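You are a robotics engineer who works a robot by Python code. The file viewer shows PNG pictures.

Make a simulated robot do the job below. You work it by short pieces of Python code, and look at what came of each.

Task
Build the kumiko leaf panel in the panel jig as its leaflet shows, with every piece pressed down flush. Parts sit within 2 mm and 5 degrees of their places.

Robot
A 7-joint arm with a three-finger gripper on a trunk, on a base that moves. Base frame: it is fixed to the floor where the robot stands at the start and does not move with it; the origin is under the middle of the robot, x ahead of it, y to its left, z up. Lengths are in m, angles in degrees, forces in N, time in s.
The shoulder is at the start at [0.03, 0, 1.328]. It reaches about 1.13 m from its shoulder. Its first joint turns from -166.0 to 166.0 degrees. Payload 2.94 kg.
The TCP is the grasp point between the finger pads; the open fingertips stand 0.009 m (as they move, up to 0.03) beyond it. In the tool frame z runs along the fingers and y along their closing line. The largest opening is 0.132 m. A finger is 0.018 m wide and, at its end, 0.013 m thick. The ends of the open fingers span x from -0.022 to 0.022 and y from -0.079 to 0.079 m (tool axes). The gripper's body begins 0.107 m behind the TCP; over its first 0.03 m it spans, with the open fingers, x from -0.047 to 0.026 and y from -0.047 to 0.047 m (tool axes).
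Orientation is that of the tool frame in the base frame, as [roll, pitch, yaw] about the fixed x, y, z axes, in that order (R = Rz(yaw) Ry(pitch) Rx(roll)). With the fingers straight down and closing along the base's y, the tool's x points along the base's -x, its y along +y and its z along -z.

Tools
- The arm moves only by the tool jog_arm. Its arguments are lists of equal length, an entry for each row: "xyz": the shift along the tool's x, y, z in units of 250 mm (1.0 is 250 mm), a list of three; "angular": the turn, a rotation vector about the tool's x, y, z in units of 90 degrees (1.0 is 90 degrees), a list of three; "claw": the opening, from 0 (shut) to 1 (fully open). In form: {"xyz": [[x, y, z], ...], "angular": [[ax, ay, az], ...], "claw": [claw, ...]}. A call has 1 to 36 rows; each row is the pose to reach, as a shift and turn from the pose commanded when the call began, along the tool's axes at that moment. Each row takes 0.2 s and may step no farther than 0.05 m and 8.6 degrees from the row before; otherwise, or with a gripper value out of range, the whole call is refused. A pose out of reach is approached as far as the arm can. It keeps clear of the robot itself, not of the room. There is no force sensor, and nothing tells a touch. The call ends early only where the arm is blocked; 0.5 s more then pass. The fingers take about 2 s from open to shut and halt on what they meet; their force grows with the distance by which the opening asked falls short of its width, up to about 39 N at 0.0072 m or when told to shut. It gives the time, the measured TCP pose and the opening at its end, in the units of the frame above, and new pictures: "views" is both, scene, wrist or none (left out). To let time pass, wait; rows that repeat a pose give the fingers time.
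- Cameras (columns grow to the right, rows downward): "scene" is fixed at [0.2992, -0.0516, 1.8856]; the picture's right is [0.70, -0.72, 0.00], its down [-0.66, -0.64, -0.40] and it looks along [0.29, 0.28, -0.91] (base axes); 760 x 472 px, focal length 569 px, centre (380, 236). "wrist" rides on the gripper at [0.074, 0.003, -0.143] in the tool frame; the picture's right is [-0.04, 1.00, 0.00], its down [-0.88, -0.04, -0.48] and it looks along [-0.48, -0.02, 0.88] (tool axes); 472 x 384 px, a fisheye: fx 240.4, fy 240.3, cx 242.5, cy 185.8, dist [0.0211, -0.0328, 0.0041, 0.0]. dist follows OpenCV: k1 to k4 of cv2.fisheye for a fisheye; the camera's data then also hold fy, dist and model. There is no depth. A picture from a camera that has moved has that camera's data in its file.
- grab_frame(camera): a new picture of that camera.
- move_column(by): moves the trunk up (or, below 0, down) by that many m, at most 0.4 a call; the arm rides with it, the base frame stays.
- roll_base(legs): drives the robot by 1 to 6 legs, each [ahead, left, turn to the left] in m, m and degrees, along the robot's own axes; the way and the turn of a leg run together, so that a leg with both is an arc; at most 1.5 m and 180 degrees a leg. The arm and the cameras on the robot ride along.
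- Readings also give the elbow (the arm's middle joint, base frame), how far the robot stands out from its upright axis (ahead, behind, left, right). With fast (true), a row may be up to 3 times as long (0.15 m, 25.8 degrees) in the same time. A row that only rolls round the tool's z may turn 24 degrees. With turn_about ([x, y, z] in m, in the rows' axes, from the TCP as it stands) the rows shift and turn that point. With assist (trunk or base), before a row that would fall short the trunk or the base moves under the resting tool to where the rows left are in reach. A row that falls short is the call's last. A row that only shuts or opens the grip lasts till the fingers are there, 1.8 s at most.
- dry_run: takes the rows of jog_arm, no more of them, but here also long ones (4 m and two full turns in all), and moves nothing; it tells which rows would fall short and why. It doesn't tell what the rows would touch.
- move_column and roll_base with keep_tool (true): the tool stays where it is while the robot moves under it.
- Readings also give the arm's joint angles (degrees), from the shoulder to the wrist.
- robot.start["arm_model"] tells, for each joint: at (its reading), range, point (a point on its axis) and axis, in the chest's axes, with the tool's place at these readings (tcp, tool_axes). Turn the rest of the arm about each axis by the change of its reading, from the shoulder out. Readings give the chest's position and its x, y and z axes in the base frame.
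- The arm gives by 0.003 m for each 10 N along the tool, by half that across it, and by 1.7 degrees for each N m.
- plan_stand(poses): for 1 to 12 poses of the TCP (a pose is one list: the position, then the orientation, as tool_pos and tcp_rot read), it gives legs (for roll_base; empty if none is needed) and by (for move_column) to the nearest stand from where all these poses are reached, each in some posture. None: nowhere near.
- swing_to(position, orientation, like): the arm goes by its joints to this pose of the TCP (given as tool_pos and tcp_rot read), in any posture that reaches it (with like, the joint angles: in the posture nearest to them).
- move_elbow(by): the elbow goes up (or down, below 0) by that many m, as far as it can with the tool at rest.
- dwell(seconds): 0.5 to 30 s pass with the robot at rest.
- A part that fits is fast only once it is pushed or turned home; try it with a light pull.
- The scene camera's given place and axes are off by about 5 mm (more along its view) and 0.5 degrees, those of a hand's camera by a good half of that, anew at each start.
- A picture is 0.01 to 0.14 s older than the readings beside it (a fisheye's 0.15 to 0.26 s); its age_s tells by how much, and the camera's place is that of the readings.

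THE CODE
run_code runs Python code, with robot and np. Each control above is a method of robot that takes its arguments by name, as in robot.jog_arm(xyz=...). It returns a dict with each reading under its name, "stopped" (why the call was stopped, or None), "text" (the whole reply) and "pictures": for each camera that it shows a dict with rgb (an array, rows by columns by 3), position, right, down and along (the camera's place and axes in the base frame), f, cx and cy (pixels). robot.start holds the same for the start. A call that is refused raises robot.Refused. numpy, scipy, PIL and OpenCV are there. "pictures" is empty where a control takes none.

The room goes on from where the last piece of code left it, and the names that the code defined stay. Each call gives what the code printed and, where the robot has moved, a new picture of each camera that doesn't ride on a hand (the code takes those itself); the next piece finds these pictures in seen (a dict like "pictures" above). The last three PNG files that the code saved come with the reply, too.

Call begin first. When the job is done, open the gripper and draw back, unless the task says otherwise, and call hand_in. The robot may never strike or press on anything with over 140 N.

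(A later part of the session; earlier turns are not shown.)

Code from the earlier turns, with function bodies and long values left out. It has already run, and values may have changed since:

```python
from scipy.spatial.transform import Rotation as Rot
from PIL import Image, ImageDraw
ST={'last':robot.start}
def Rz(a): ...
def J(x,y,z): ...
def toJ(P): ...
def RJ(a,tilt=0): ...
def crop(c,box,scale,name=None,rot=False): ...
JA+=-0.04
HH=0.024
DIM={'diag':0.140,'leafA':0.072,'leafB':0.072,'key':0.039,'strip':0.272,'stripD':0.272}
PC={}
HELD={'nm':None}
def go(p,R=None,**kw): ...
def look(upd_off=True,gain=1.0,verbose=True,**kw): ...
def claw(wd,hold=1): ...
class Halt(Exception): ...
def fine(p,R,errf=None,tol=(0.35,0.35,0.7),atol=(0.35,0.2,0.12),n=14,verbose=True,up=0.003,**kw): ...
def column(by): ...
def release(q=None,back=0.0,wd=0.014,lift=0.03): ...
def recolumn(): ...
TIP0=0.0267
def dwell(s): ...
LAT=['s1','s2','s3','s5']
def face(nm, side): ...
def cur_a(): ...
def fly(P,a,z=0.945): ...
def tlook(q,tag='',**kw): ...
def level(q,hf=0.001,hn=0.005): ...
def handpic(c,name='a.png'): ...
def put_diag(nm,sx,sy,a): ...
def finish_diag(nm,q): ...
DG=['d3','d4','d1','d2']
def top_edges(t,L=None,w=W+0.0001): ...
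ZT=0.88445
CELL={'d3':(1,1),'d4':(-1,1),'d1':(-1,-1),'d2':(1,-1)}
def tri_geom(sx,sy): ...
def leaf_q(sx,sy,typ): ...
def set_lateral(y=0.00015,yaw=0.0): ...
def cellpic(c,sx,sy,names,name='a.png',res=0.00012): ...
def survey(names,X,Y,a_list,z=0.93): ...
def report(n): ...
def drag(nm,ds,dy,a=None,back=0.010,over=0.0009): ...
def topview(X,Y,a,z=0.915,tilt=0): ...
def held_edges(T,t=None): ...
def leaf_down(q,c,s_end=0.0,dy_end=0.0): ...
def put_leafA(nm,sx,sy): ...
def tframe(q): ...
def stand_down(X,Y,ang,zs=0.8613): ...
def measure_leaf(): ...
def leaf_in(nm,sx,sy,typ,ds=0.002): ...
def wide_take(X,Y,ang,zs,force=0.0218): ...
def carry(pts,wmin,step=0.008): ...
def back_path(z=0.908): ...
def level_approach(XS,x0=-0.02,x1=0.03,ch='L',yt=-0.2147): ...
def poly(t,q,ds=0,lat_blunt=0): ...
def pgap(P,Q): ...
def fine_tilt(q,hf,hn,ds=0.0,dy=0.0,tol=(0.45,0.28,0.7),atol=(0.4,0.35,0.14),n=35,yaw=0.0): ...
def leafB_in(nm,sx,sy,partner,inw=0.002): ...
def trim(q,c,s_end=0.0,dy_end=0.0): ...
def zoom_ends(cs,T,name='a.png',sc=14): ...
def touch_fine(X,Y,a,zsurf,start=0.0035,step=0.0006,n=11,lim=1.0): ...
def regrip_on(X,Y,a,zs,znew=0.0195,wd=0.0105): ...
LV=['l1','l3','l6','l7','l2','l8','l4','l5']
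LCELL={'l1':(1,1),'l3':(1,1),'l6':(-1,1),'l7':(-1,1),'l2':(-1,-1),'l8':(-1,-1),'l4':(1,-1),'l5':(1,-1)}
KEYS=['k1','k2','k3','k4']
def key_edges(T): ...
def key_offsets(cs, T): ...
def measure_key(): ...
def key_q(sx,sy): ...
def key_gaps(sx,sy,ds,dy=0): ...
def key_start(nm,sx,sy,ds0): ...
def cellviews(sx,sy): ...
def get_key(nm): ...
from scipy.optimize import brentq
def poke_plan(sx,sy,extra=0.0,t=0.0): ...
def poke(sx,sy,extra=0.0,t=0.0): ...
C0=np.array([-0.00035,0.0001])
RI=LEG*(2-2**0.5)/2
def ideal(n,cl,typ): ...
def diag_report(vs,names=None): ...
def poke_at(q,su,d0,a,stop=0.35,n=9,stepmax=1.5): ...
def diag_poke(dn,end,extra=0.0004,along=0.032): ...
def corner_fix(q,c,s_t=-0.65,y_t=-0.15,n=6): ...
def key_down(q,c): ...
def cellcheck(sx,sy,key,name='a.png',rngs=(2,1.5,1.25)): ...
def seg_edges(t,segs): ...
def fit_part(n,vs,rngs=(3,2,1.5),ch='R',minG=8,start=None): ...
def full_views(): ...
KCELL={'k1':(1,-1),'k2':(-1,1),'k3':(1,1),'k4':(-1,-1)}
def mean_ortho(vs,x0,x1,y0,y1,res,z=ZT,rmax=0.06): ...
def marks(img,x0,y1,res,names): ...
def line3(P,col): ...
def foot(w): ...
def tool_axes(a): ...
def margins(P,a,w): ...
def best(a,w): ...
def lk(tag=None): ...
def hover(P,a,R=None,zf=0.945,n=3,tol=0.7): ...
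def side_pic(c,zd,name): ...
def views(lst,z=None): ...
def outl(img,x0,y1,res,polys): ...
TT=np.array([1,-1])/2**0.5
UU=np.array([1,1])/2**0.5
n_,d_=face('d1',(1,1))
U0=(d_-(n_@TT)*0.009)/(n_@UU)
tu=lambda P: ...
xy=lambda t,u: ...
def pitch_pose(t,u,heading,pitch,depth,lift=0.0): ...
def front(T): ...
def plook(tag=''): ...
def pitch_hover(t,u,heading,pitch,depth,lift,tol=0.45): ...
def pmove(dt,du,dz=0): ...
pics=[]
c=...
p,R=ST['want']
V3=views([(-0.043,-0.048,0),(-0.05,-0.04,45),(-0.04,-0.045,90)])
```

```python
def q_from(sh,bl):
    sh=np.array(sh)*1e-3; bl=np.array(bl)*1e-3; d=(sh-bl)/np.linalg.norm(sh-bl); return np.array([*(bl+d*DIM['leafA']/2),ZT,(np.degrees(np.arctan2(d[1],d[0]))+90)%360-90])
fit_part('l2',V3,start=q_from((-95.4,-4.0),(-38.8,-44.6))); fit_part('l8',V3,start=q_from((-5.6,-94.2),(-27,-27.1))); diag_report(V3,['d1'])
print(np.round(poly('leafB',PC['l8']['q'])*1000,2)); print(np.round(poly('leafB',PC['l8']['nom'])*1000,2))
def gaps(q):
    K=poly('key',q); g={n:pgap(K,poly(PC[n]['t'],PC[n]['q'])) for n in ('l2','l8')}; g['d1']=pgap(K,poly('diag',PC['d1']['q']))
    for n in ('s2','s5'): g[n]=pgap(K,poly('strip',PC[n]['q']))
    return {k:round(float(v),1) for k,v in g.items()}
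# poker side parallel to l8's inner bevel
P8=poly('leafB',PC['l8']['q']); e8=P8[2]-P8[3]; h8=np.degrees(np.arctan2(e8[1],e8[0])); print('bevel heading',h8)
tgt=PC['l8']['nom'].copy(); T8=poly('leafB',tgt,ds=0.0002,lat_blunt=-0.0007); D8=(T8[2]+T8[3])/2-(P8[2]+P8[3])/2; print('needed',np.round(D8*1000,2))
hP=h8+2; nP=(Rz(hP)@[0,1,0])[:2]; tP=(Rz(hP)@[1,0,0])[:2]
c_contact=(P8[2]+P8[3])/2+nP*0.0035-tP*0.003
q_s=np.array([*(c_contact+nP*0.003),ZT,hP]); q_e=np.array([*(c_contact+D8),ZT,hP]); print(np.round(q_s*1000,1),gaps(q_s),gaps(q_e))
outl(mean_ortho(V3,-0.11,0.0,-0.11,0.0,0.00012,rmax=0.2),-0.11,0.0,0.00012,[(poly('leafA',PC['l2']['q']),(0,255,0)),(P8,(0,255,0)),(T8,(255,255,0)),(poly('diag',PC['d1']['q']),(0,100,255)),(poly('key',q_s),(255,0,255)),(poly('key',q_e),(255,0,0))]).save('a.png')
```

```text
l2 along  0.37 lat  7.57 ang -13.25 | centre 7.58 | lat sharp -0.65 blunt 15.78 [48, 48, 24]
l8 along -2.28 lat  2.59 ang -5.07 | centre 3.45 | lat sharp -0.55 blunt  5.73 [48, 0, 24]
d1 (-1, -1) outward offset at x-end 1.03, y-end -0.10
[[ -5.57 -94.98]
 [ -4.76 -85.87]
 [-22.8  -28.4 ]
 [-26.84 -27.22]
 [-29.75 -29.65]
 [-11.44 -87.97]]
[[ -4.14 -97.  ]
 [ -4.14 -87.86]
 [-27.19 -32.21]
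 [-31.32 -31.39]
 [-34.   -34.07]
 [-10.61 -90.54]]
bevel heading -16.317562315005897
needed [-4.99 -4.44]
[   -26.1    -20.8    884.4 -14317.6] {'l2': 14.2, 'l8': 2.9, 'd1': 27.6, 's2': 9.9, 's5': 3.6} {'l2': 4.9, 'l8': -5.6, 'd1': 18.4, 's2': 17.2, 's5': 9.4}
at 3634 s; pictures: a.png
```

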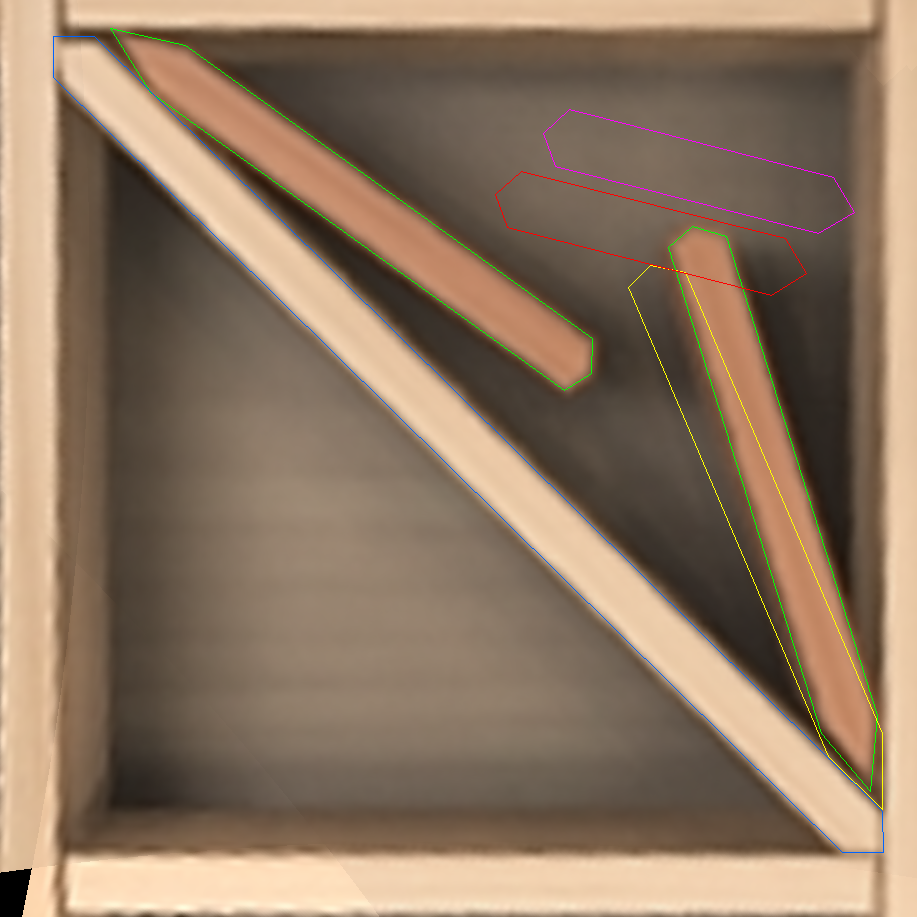

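```python
def kpos(c):
    T=c['T']; return toJ(T[0]+T[1]@(HELD['T'][0]+HELD['T'][1]@[0,0,-HH]))
def sweep(qs,wps,tol=0.45,back=None,tolh=(0.6,0.6,1.0),stepmax=1.6):
    HELD['sx']=1; a=(qs[3]+180+90)%360-90; fly(J(qs[0],qs[1],0),a,0.95); recolumn()
    c=fine_tilt(qs,0.004,0.004,tol=tolh,atol=(0.6,0.6,0.5))
    if not c['good']: raise Halt('no fine')
    lag0=c['err'][0][2]
    for i in range(6):
        room=c['T'][0][2]-(ZT+0.0305)
        if room<0.0007: break
        column(-min(room,0.003 if i<2 else 0.0055)); c=tlook(qs,'dn')
        if c['lag']-lag0>1.6: column(0.012); raise Halt('blocked')
    for k,w in enumerate(wps):
        last=k==len(wps)-1; d0=np.array(w[:2])-kpos(c)[:2]; dirn=d0/np.linalg.norm(d0); n=int(np.linalg.norm(d0)*1000/stepmax)+(4 if last else 1)
        for i in range(n):
            e=(np.array(w[:2])-kpos(c)[:2])*1000; L=np.linalg.norm(e)
            if e@dirn<(tol if last else 0.9): break
            st=e/L*min(max(L-0.25,0.35),stepmax); p,R=ST['want']; go(p+Rz(JA)@[*(st*1e-3),0],R); c=lk()
        print('  wp',k,'rest',np.round((np.array(w[:2])-kpos(c)[:2])*1000,2),'w',c['w'])
    b=-dirn*0.002 if back is None else np.array(back); p,R=ST['want']; p=p+Rz(JA)@[*b,0]; go(p,R); go(p+[0,0,0.016],R,step=0.005); go(p+[0,0,0.035],R); return c
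def cell3(starts=None):
    vs=views([(-0.035,-0.035,180),(-0.05,-0.04,135),(-0.03,-0.045,90)]); starts=starts or {}
    for n in ('l2','l8'): fit_part(n,vs,start=starts.get(n,PC[n]['q']))
    diag_report(vs,['d1'])
    outl(mean_ortho(vs,-0.11,0.0,-0.11,0.0,0.00012,rmax=0.2),-0.11,0.0,0.00012,[(poly(PC[n]['t'],PC[n]['q']),(0,255,0)) for n in ('l2','l8')]+[(poly(PC[n]['t'],PC[n]['nom']),(255,255,0)) for n in ('l2','l8')]).save('a.png'); return vs
c=sweep(q_s,[c_contact,q_e],back=nP*0.002)
V3=cell3({'l8':PC['l8']['nom']})
```

```text
fine 0 rot [0.49 0.31 0.27] [ 0.03  0.1  -0.06] OK
  dn far [0.28 0.05 1.13] near [0.28 0.01 1.08] lag 0.11 w 0.007
  dn far [ 0.54  0.46 -1.49] near [ 0.54  0.42 -1.54] lag 0.48 w 0.007
  dn far [ 0.27  0.13 -7.51] near [ 0.27  0.09 -7.55] lag -0.03 w 0.007
  dn far [  0.35   0.44 -10.69] near [  0.35   0.41 -10.75] lag 0.3 w 0.007
  wp 0 rest [ 0.23 -0.01] w 0.007
  wp 1 rest [-0.3  -0.18] w 0.007
l2 along  0.17 lat  7.58 ang -13.17 | centre 7.58 | lat sharp -0.58 blunt 15.74 [48, 48, 24]
l8 along  0.75 lat -0.41 ang  0.39 | centre 0.85 | lat sharp -0.17 blunt -0.64 [47, 32, 24]
d1 (-1, -1) outward offset at x-end 1.05, y-end 0.03
at 3662 s; pictures: scene, a.png
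```

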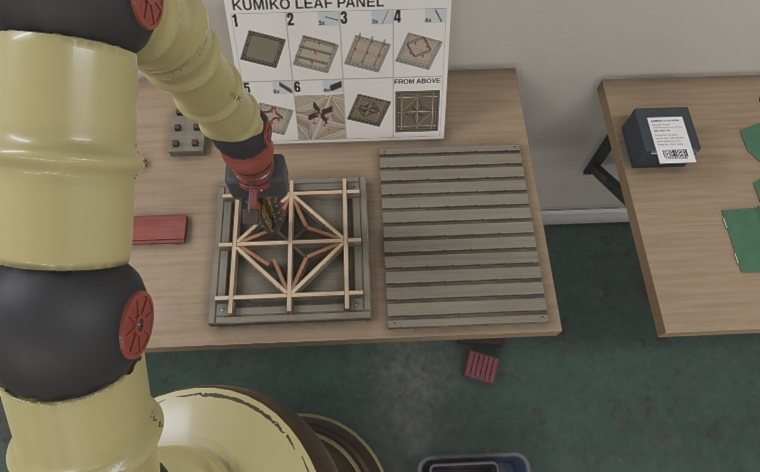

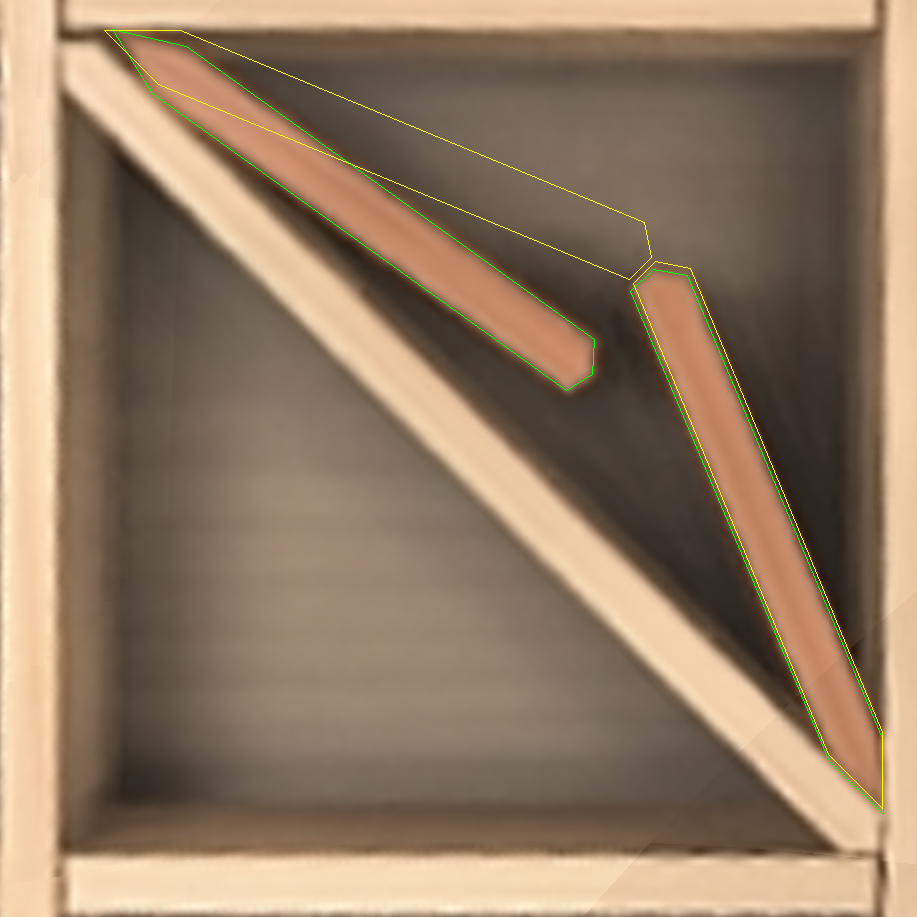

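```python
from scipy.optimize import minimize
def gmin(x):
    K=poly('key',np.array([*xy(x[0],x[1]),ZT,135+x[2]])); return min([pgap(K,poly(PC[n]['t'],PC[n]['q'])) for n in ('l2','l8')]+[pgap(K,poly('diag',PC['d1']['q']))])
s=minimize(lambda x:-gmin(x),[16,4,0],method='Nelder-Mead',options=dict(initial_simplex=[[16,4,0],[18,4,0],[16,4.5,0],[16,4,1]])); print(s.x,-s.fun)
q_s=np.array([*xy(s.x[0],s.x[1]),ZT,135+s.x[2]]); print(gaps(q_s))
T2=poly('leafA',PC['l2']['nom'],lat_blunt=0.0009)
te=-5.0; ue=brentq(lambda u:pgap(poly('key',np.array([*xy(te,u),ZT,q_s[3]])),T2),5,14); print('end',te,ue)
W2=[xy(s.x[0]+(te-s.x[0])*f_,s.x[1]+(ue-s.x[1])*g_) for f_,g_ in ((0.2,0.2),(0.6,0.6),(1,1))]
for w in W2: print(gaps(np.array([*w,ZT,q_s[3]])))
outl(mean_ortho(V3,-0.11,0.0,-0.11,0.0,0.00012,rmax=0.2),-0.11,0.0,0.00012,[(poly('leafA',PC['l2']['q']),(0,255,0)),(T2,(255,255,0)),(poly('diag',PC['d1']['q']),(0,100,255)),(poly('key',q_s),(255,0,255)),(poly('key',np.array([*W2[-1],ZT,q_s[3]])),(255,0,0))]).save('a.png')
```

```text
[17.6893  3.93    0.4447] 1.0715568017061552
{'l2': 1.1, 'l8': 1.1, 'd1': 1.1, 's2': 43.4, 's5': 17.0}
end -5.0 11.084730604918418
{'l2': -1.1, 'l8': 1.5, 'd1': 2.5, 's2': 39.2, 's5': 19.2}
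{'l2': -5.4, 'l8': 2.2, 'd1': 5.5, 's2': 30.8, 's5': 23.5}
{'l2': -7.8, 'l8': 3.0, 'd1': 8.4, 's2': 22.3, 's5': 27.9}
at 3662 s; pictures: a.png
```

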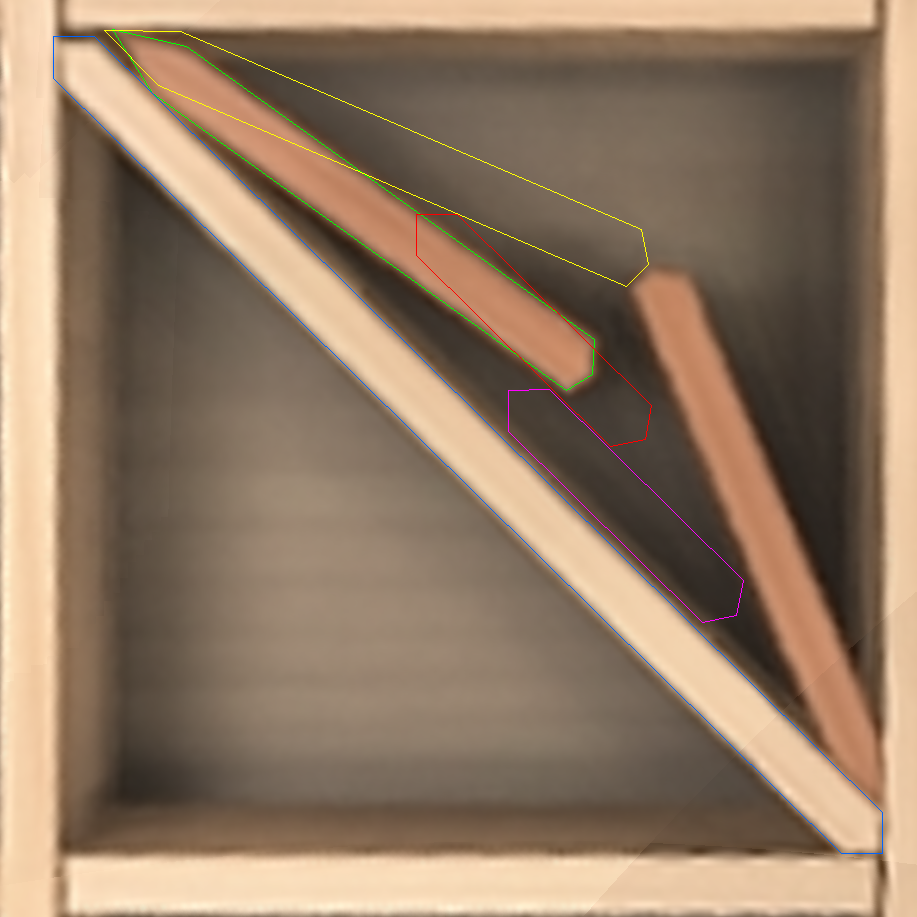

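```python
te=-8.0; ue=brentq(lambda u:pgap(poly('key',np.array([*xy(te,u),ZT,q_s[3]])),T2),5,14); print('end',te,ue)
W2=[xy(s.x[0]+(te-s.x[0])*f_,s.x[1]+(ue-s.x[1])*g_) for f_,g_ in ((0.2,0.15),(0.6,0.55),(1,1))]
c=sweep(q_s,W2,back=-UU*0.002+TT*0.001,tolh=(0.7,0.3,1.0),stepmax=1.8,tol=0.7); handpic(c,'b.png')
V3=cell3({'l2':PC['l2']['nom']})
```

```text
end -8.0 9.88639756658883
 fine 1 pos [-0.1   0.01  0.44] [ 0.05 -0.13  0.14] OK
  dn far [-0.03 -0.57  1.66] near [-0.03 -0.47  1.74] lag 0.7 w 0.007
  dn far [ 0.12 -0.27 -1.79] near [ 0.12 -0.18 -1.7 ] lag 0.25 w 0.007
  dn far [ 0.35 -0.34 -7.15] near [ 0.35 -0.25 -7.05] lag 0.4 w 0.007
  dn far [ -0.47  -0.16 -11.18] near [ -0.47  -0.07 -11.09] lag 0.31 w 0.007
  wp 0 rest [0.11 0.48] w 0.007
  wp 1 rest [-0.4  -0.12] w 0.007
  wp 2 rest [-0.14  0.07] w 0.007
l2 along  0.43 lat  0.61 ang -0.63 | centre 0.75 | lat sharp  0.21 blunt  1.00 [48, 48, 24]
l8 along  0.58 lat  0.39 ang -1.27 | centre 0.70 | lat sharp -0.39 blunt  1.18 [46, 32, 24]
d1 (-1, -1) outward offset at x-end 1.16, y-end -0.10
at 3712 s; pictures: scene, b.png, a.png
```

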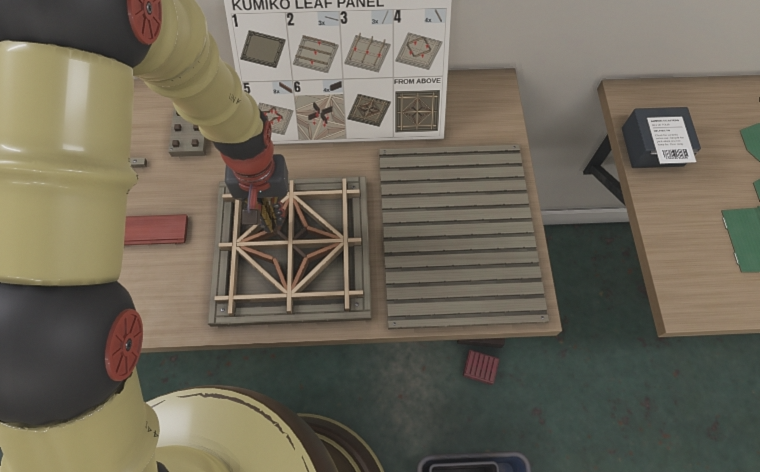

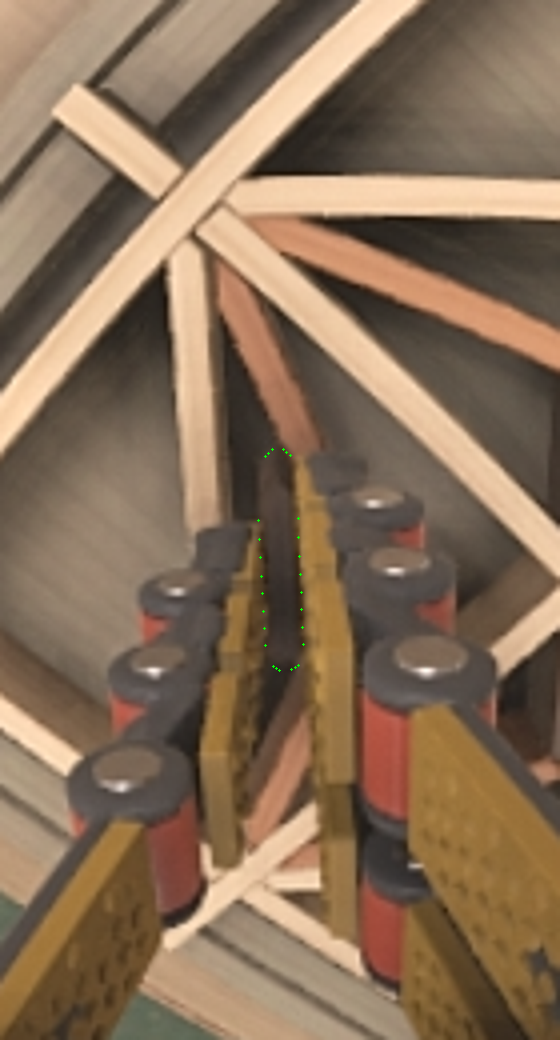

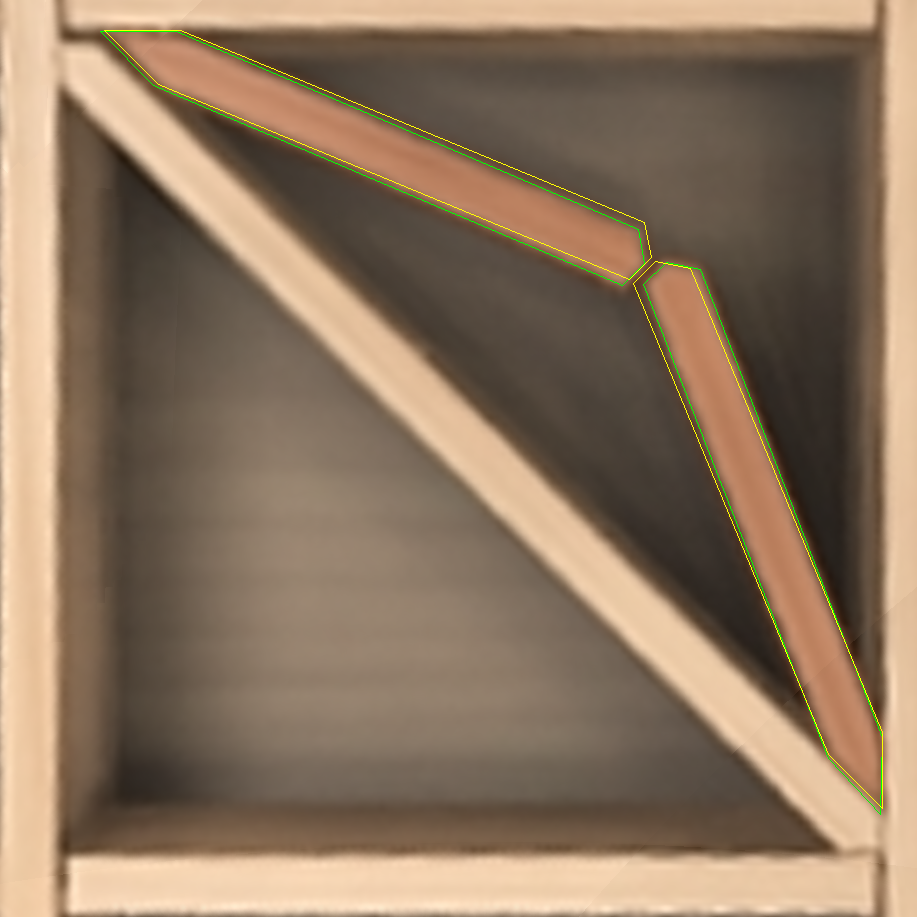

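```python
c1=diag_poke('d1','x',extra=-0.0001)
V3=cell3(); print([key_gaps(-1,-1,ds) for ds in (0,0.002)])
```

```text
a 135.0 clear {'s1': 126.4, 's2': 20.1, 's3': 51.1, 's5': 66.1, 's4': 172.2, 's6': 5.2}
 fine 0 rot [ 0.7  -0.03  0.24] [-0.18 -0.22 -0.01] OK
  poke dn far [ 0.61 -2.97 -1.78] near [ 0.61 -2.98 -1.64] lag 0.79 w 0.007
  poke dn far [ 1.03 -3.43 -7.46] near [ 1.03 -3.43 -7.32] lag 0.61 w 0.007
  poke dn far [  0.99  -2.92 -11.3 ] near [  0.99  -2.93 -11.16] lag 0.42 w 0.007
  push far [  0.14  -1.67 -10.82] near [  0.14  -1.68 -10.88] lag 0.81 w 0.007
  push far [  0.17   0.12 -11.45] near [  0.17   0.11 -11.51] lag 0.18 w 0.007
l2 along  0.35 lat  0.62 ang -0.68 | centre 0.71 | lat sharp  0.20 blunt  1.04 [48, 48, 24]
l8 along  0.54 lat  0.42 ang -1.06 | centre 0.69 | lat sharp -0.23 blunt  1.08 [47, 32, 24]
d1 (-1, -1) outward offset at x-end -0.08, y-end -0.03
[{'l2': 1.39, 'l8': 0.46}, {'l2': 3.05, 'l8': 2.12}]
at 3736 s; pictures: scene, a.png
```

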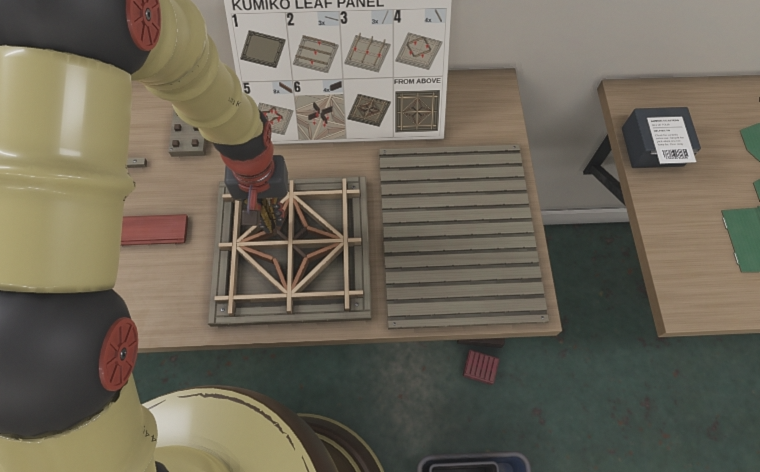

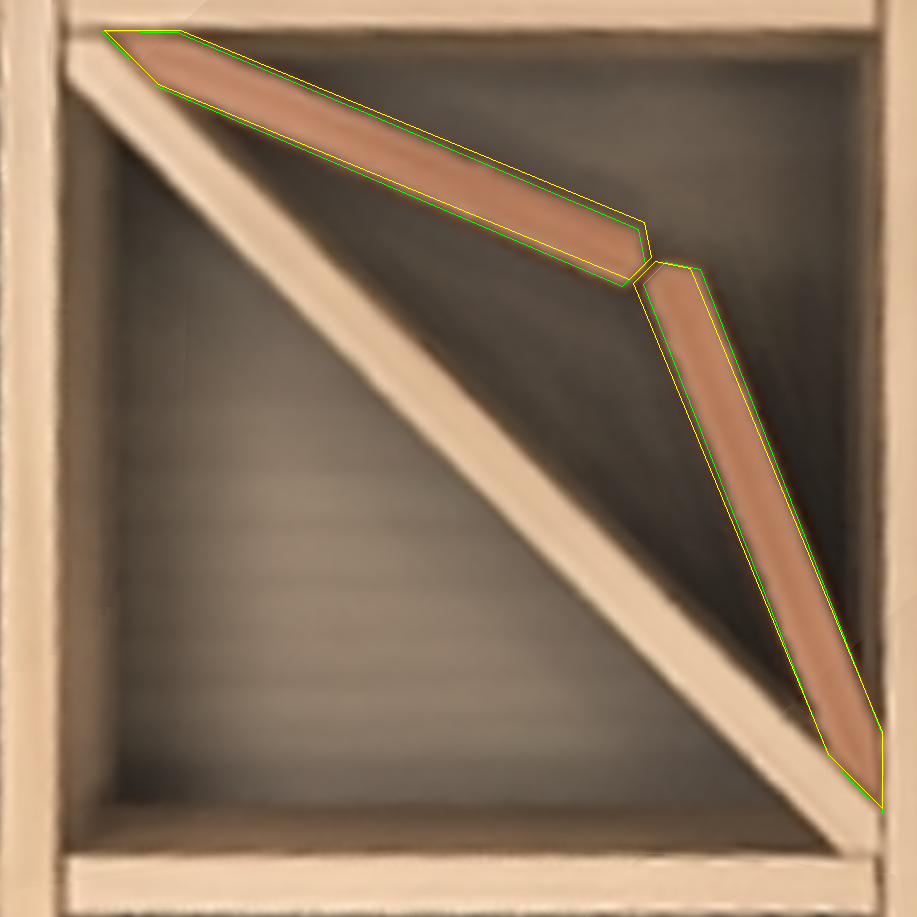

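```python
c,out=touch_fine(0.053,-0.1062,180,ZT,start=0.0025,step=0.0008,n=10,lim=1.4)
T=c['T']; nz=T[1].T@[0,0,1.]; pit=np.degrees(-nz[0]); hp=HELD['T'][0]
HELD['T']=HELD['T0']=(np.array([hp[0],hp[1],out[-1][0]*1e-3]),Rot.from_euler('y',pit,degrees=True).as_matrix()@np.diag([1.,-1,-1])); print('pitch',pit)
cs=measure_key(); set_lateral(y=-0.00015)
qT,c=key_start('k4',-1,-1,0.0016); c=corner_fix(qT,c); zoom_ends([cs[0],c],HELD['T'],'a.png')
```

```text
lag0 0.44 [(20.07, 0.38), (20.2, 1.31), (20.07, 1.98)]
pitch -0.048399749546283434
 near [-0.04 -0.43] 20 far [ 0.81 -0.24] 20
 in hand [ 1.31  0.15 20.07] w 0.007
a 225.0 {'l2': 2.72, 'l8': 1.79}
 fine 4 rot [ 0.42  0.13 -0.45] [ 0.19  0.03 -0.01] OK
  dip far [ 1.99  0.27 -2.81] near [1.72 0.24 1.66] lag -0.57 w 0.007
  seat far [ 0.32 -0.39 -2.44] near [ 0.06 -0.42  2.04] lag -0.2 w 0.007
  seat far [-0.49  0.42 -2.73] near [-0.76  0.4   1.74] lag -0.49 w 0.007
  seat far [-0.64 -0.3  -3.36] near [-0.9  -0.33  1.12] lag -1.11 w 0.007
  seat far [-0.8   0.35 -2.  ] near [-1.06  0.33  2.47] lag -0.14 w 0.007
  seat far [-0.38 -0.33 -2.34] near [-0.64 -0.36  2.13] lag -0.48 w 0.007
  seat far [-0.44 -0.37 -2.31] near [-0.7  -0.4   2.16] lag -0.45 w 0.007
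  seat far [-0.6   0.29 -1.99] near [-0.86  0.26  2.5 ] lag -0.12 w 0.007
at 3777 s; pictures: scene, a.png
```

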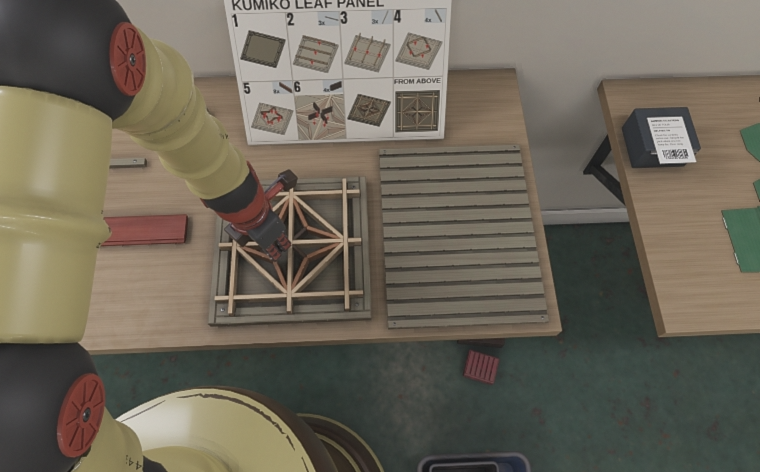

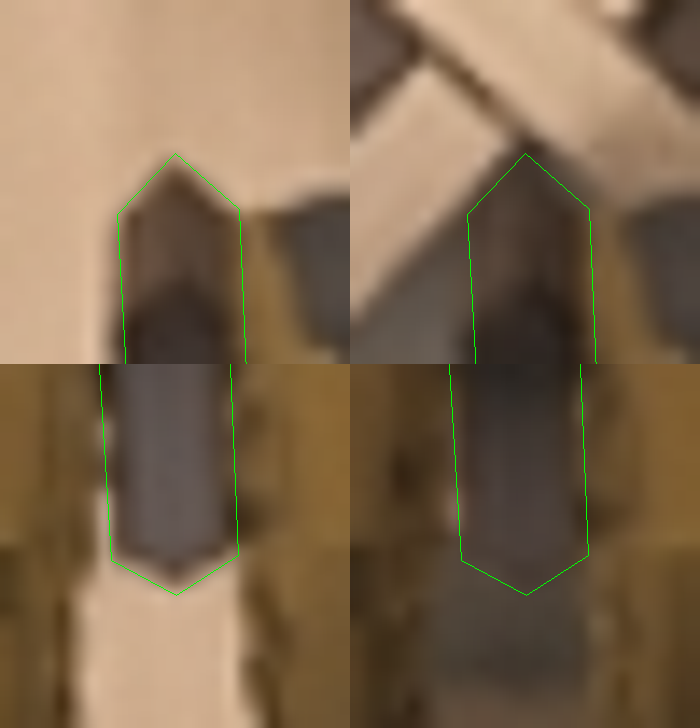

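```python
c=key_down(qT,c); handpic(c,'b.png')
release(qT,wd=0.010,lift=0.025); PC['k4']['nom']=ideal('k4',(-1,-1),'key')
V3=cell3({n:PC[n]['nom'] for n in ('l2','l8')})
```

```text
down far [ 0.06  0.32 -3.53] near [-0.2   0.29  0.94] lag -0.07 w 0.007
  down far [-0.19  0.32 -5.11] near [-0.45  0.29 -0.64] lag -0.05 w 0.007
  down far [ 0.37  0.32 -6.78] near [ 0.12  0.28 -2.33] lag -0.13 w 0.007
  to O far [ 0.34  0.28 -6.77] near [ 0.08  0.24 -2.32] lag -0.12 w 0.007
  level far [ 0.4   0.42 -7.14] near [ 0.33  0.4  -4.89] lag -0.47 w 0.007
  level far [ 0.55  0.02 -7.92] near [ 0.55  0.06 -7.75] lag -1.19 w 0.007
  sink far [  0.59   0.04 -12.9 ] near [  0.59   0.09 -12.77] lag -1.19 w 0.007
  sink far [  0.59   0.1  -15.78] near [  0.59   0.11 -15.77] lag -1.19 w 0.007
l2 along  1.00 lat  1.07 ang -0.71 | centre 1.46 | lat sharp  0.63 blunt  1.51 [48, 48, 24]
l8 along  1.18 lat -1.07 ang  1.00 | centre 1.60 | lat sharp -0.45 blunt -1.69 [45, 32, 24]
d1 (-1, -1) outward offset at x-end 0.46, y-end 0.41
at 3800 s; pictures: scene, b.png, a.png
```

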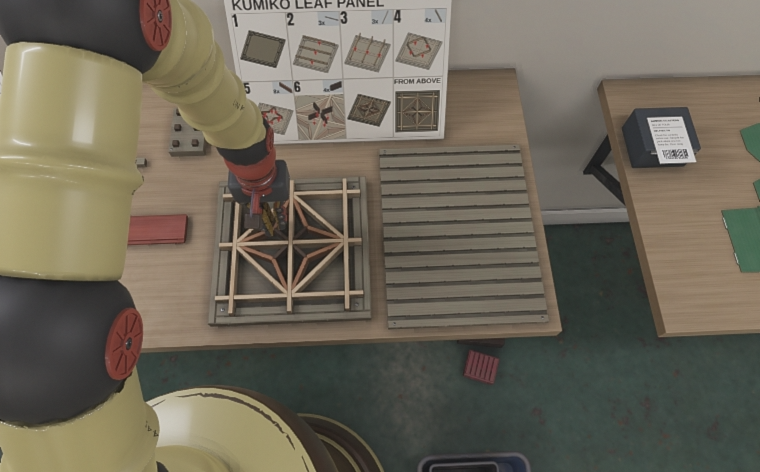

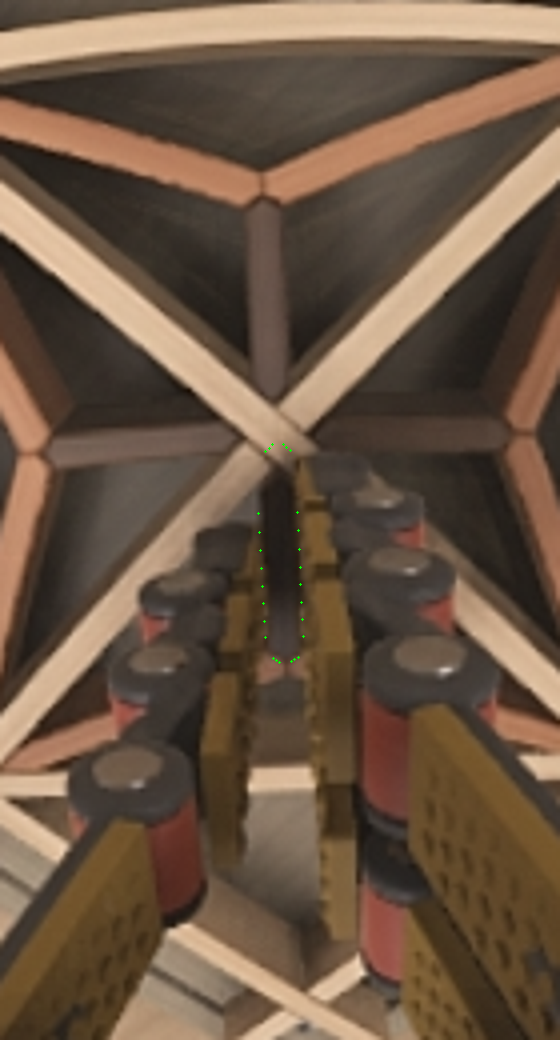

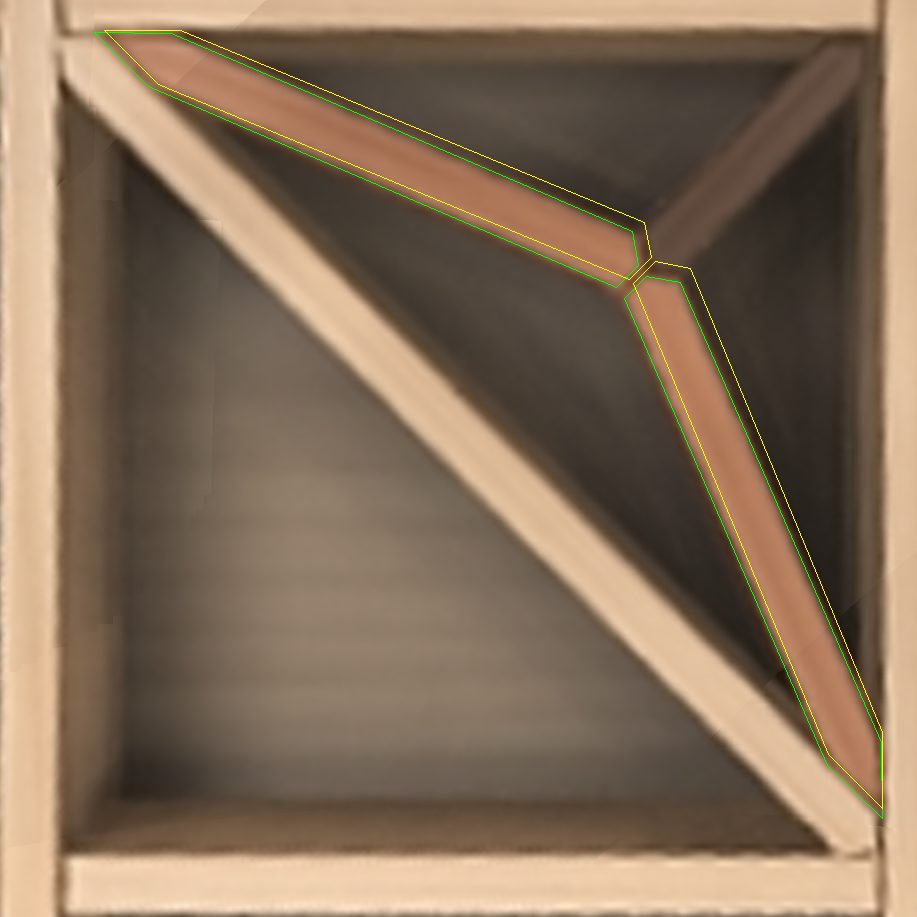

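```python
def press2(x,y,ang,tag,steps=(0.0045,0.002,0.0035)):
    R=RJ(ang); P=J(x,y,ZT+TIP0+0.0045)
    if ST['claw']>0: claw(0.0)
    fly(P,ang,ZT+TIP0+0.022); recolumn()
    go(P+[0,0,0.003],R); dwell(0.8); c=look(verbose=False,refs=LAT,jig=False); go(P,R); out=[]; tot=0
    for by in steps:
        column(-by); tot+=by; dwell(0.5); c=look(upd_off=False,verbose=False,refs=LAT,jig=False)
        out.append((float(round((c['T'][0][2]-TIP0-ZT)*1000,2)),float(round((c['T'][0][2]-ST['want'][0][2])*1000,1))))
        if out[-1][1]>6: break
    print(' press',tag,round(x*1000),round(y*1000),out); column(tot); return c
def fa(a):
    a=(a+60)%180-60; cur=cur_a(); return min([x for x in (a,a+180,a-180) if -60<=x<=215],key=lambda x:abs(x-cur))
for cl in ((-1,-1),(-1,1)):
    k=[n for n in KEYS if KCELL[n]==cl][0]; q=PC[k]['nom']; I=C0+(0.0035+RI)*np.array(cl)
    press2(q[0],q[1],fa(q[3]+45),k); press2(I[0],I[1],fa(q[3]+90),'joint')
    for n in LV:
        if LCELL[n]==cl: q=PC[n]['nom']; press2(q[0],q[1],fa(q[3]+(45 if PC[n]['t']=='leafA' else -45)),n)
```

```text
press k4 -18 -17 [(0.05, 0.1), (-0.09, 1.9), (-0.16, 5.3)]
 press joint -31 -31 [(0.07, 0.1), (-0.0, 2.0), (-0.08, 5.4)]
 press l2 -65 -17 [(-0.01, -0.0), (-0.09, 1.9), (-0.13, 5.4)]
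 press l8 -18 -64 [(0.4, 0.4), (-0.14, 1.9), (-0.19, 5.3)]
 press k2 -18 17 [(0.32, 0.3), (0.0, 2.0), (-0.09, 5.4)]
 press joint -31 31 [(0.37, 0.4), (0.05, 2.0), (-0.06, 5.4)]
 press l6 -18 64 [(0.36, 0.4), (-0.03, 2.0), (-0.1, 5.4)]
 press l7 -65 17 [(0.46, 0.5), (0.08, 2.1), (0.04, 5.5)]
at 3876 s; pictures: scene
```

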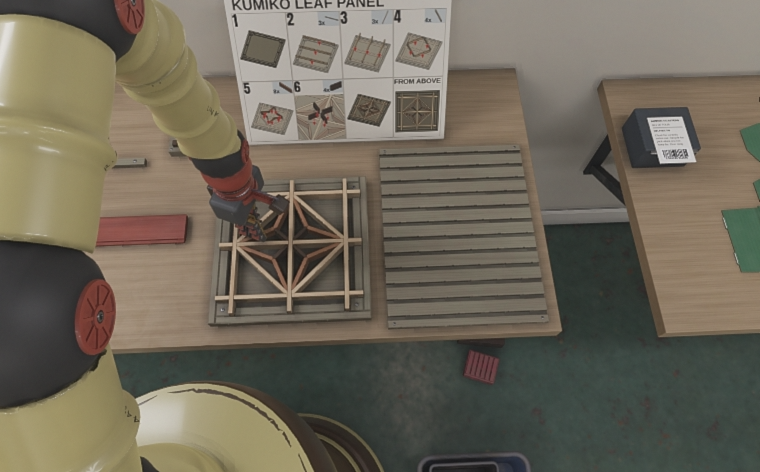

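```python
for cl in ((1,1),(1,-1)):
    k=[n for n in KEYS if KCELL[n]==cl][0]; q=PC[k]['nom']; I=C0+(0.0035+RI)*np.array(cl)
    press2(q[0],q[1],fa(q[3]+45),k); press2(I[0],I[1],fa(q[3]+90),'joint')
    for n in LV:
        if LCELL[n]==cl: q=PC[n]['nom']; press2(q[0],q[1],fa(q[3]+(45 if PC[n]['t']=='leafA' else -45)),n)
def full_views():
    lst=[]
    for (sx,sy),als in (((1,-1),(-45,0,45)),((1,1),(0,45,90)),((-1,1),(90,135,180)),((-1,-1),(135,180,225))):
        for (x_,y_),a in zip(((0.02,0.02),(0.045,0.045),(0.031,0.031)),als): lst.append((x_*sx,y_*sy,a))
    return views(lst,z=0.938)
def fit_key(n,vs):
    fit_part(n,vs,ch='RG',minG=3)
def full_survey():
    FV=full_views()
    for n in LV: fit_part(n,FV)
    diag_report(FV)
    marks(mean_ortho(FV,-0.05,0.05,-0.05,0.05,0.0001),-0.05,0.05,0.0001,LV+KEYS).save('a.png')
    marks(mean_ortho(FV,-0.115,0.115,-0.115,0.115,0.00022),-0.115,0.115,0.00022,LV+KEYS+DG).save('b.png')
    return FV
FV=full_survey()
```

```text
press k3 17 17 [(0.61, 0.6), (-0.05, 1.9), (-0.13, 5.4)]
 press joint 31 31 [(0.37, 0.4), (-0.24, 1.8), (-0.37, 5.1)]
 press l1 17 64 [(0.48, 0.5), (0.06, 2.1), (-0.06, 5.4)]
 press l3 64 17 [(0.13, 0.1), (-0.06, 1.9), (-0.16, 5.3)]
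 press k1 17 -17 [(0.22, 0.2), (-0.07, 1.9), (-0.14, 5.4)]
 press joint 31 -31 [(0.2, 0.2), (-0.15, 1.8), (-0.26, 5.2)]
 press l4 64 -17 [(0.32, 0.3), (-0.06, 1.9), (-0.11, 5.4)]
 press l5 17 -64 [(-0.12, -0.1), (-0.16, 1.8), (-0.24, 5.3)]
l1 along  1.00 lat -0.11 ang  0.12 | centre 1.01 | lat sharp -0.03 blunt -0.18 [47, 123, 28]
l3 along  0.05 lat  0.23 ang  0.12 | centre 0.23 | lat sharp  0.30 blunt  0.15 [95, 32, 44]
l6 along  0.20 lat -0.03 ang  0.08 | centre 0.20 | lat sharp  0.02 blunt -0.08 [122, 32, 28]
l7 along  0.80 lat -0.51 ang -0.05 | centre 0.94 | lat sharp -0.54 blunt -0.47 [32, 100, 40]
l2 along  1.09 lat  0.88 ang -1.49 | centre 1.40 | lat sharp -0.04 blunt  1.81 [97, 48, 29]
l8 along  1.05 lat -0.84 ang  0.97 | centre 1.34 | lat sharp -0.23 blunt -1.44 [32, 80, 32]
l4 along  0.29 lat  0.09 ang -0.03 | centre 0.30 | lat sharp  0.08 blunt  0.11 [48, 98, 28]
l5 along  0.82 lat  0.05 ang -0.05 | centre 0.83 | lat sharp  0.02 blunt  0.08 [79, 48, 32]
d3 (1, 1) outward offset at x-end 0.23, y-end -0.00
d4 (-1, 1) outward offset at x-end 0.46, y-end -0.17
d1 (-1, -1) outward offset at x-end 0.30, y-end 0.26
d2 (1, -1) outward offset at x-end -0.19, y-end 0.23
at 3988 s; pictures: scene, a.png, b.png
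```

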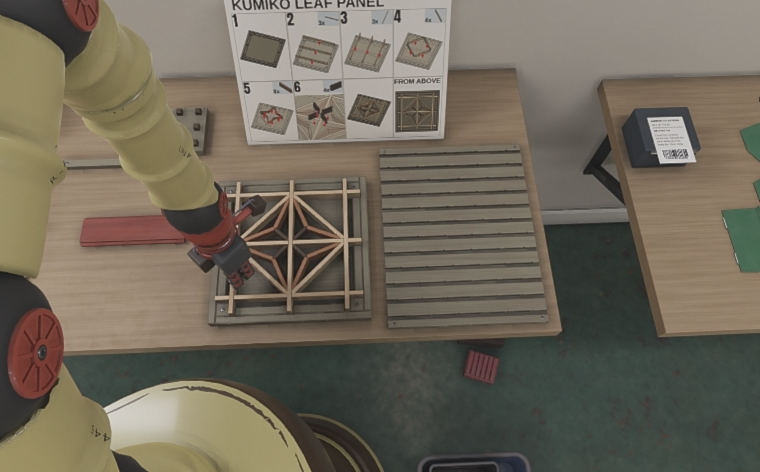

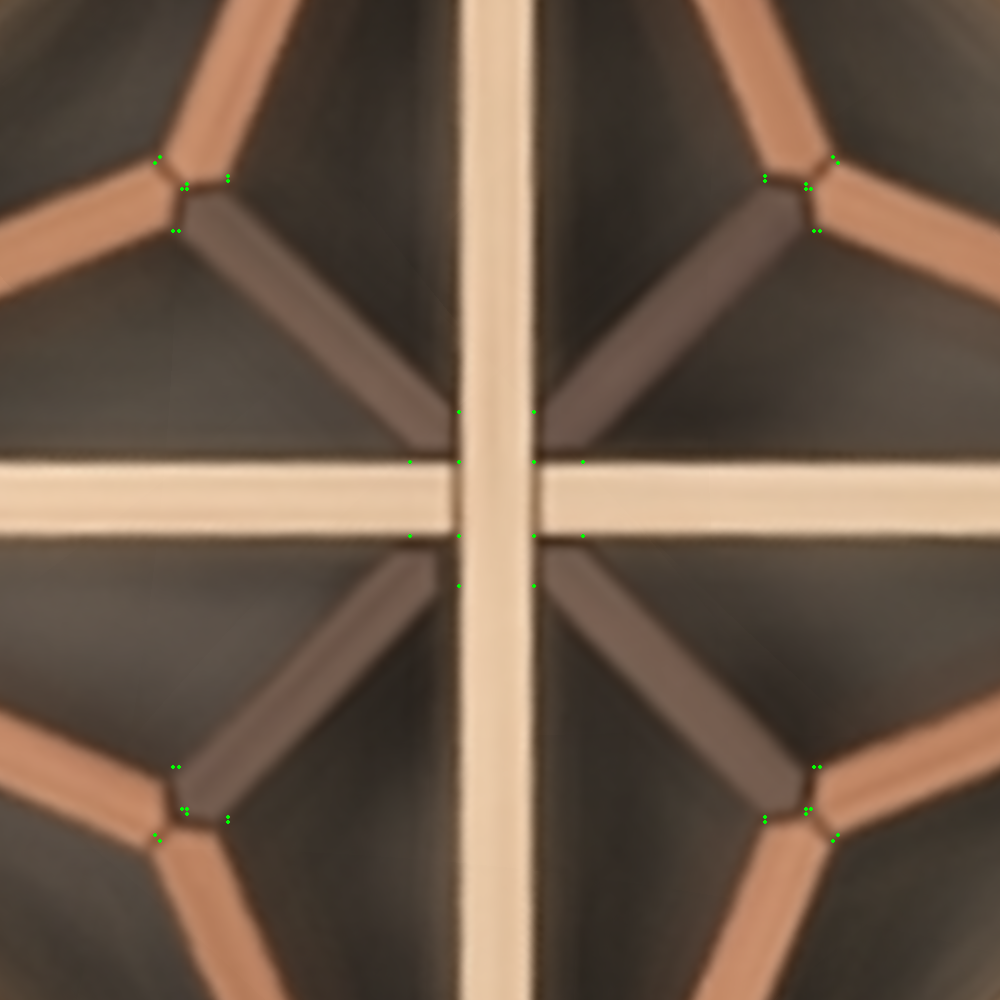

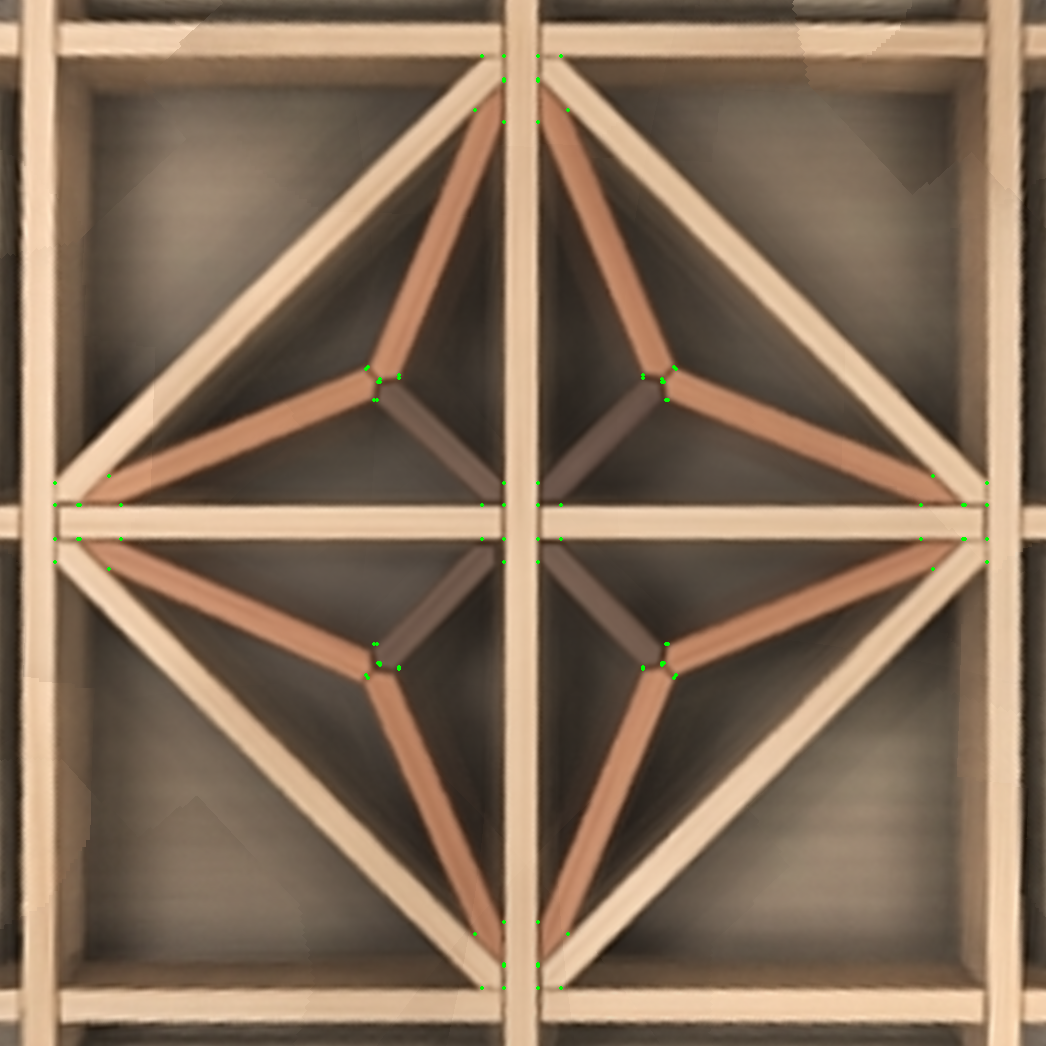

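```python
def finger_push(dn,t=0.0,lim=1.3,depth=0.011,nmax=12):
    sx,sy=CELL[dn]; u=np.array([sx,sy])/2**0.5; e=np.array([sx,-sy])/2**0.5; au=np.degrees(np.arctan2(sy,sx))
    a=(au-90+90)%360-90          # single finger (tool -y) faces the centre
    assert tool_axes(a)[1]@u>0.99
    F=PC[dn]['nom'][:2]+u*0.0035+e*t; P=F+u*(0.013+0.0035)
    if ST['claw']>0: claw(0.0)
    c=hover(J(*P,ZT+TIP0+0.004),a,n=4); lag0=c['err'][0][2]
    for by in (0.005,0.005,depth-0.006):
        column(-by); c=lk()
        if c['lag']-lag0>1.5: column(0.012); raise Halt('blocked')
    pos=lambda c:((toJ(c['T'][0])[:2]-F)@u)*1000; cmd=lambda:((toJ(ST['want'][0])[:2]-F)@u)*1000
    out=[(round(float(cmd()),2),round(float(pos(c)),2))]
    for i in range(nmax):
        p,R=ST['want']; go(p-Rz(JA)@[*(u*0.0007),0],R); c=lk(); out.append((round(float(cmd()),2),round(float(pos(c)),2)))
        if pos(c)-cmd()>lim+0.3 and pos(c)<14.5: break
        if pos(c)<10.8: break
    print(out); c1=c; p,R=ST['want']; p=p+Rz(JA)@[*(u*0.0045),0]; go(p,R,step=0.002); go(p+[0,0,0.016],R,step=0.005); go(p+[0,0,0.035],R); return c1
c1=finger_push('d1'); crop(c1,(150,40,330,250),4,'b.png')
V3=cell3({n:PC[n]['nom'] for n in ('l2','l8')})
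```

```text
hover [ 0.43  0.04 -0.57] [ 0.14 -0.04  0.24]
[(16.5, 16.28), (15.8, 16.21), (15.1, 15.26), (14.4, 14.74), (13.7, 14.15), (13.0, 13.81), (12.3, 13.01), (11.6, 12.58), (10.9, 12.3), (10.2, 11.9)]
l2 along  0.21 lat -0.05 ang  0.20 | centre 0.22 | lat sharp  0.07 blunt -0.18 [32, 48, 20]
l8 along  0.35 lat  0.08 ang -0.40 | centre 0.36 | lat sharp -0.17 blunt  0.33 [46, 32, 24]
d1 (-1, -1) outward offset at x-end -0.26, y-end -0.12
at 4021 s; pictures: scene, b.png, a.png
```

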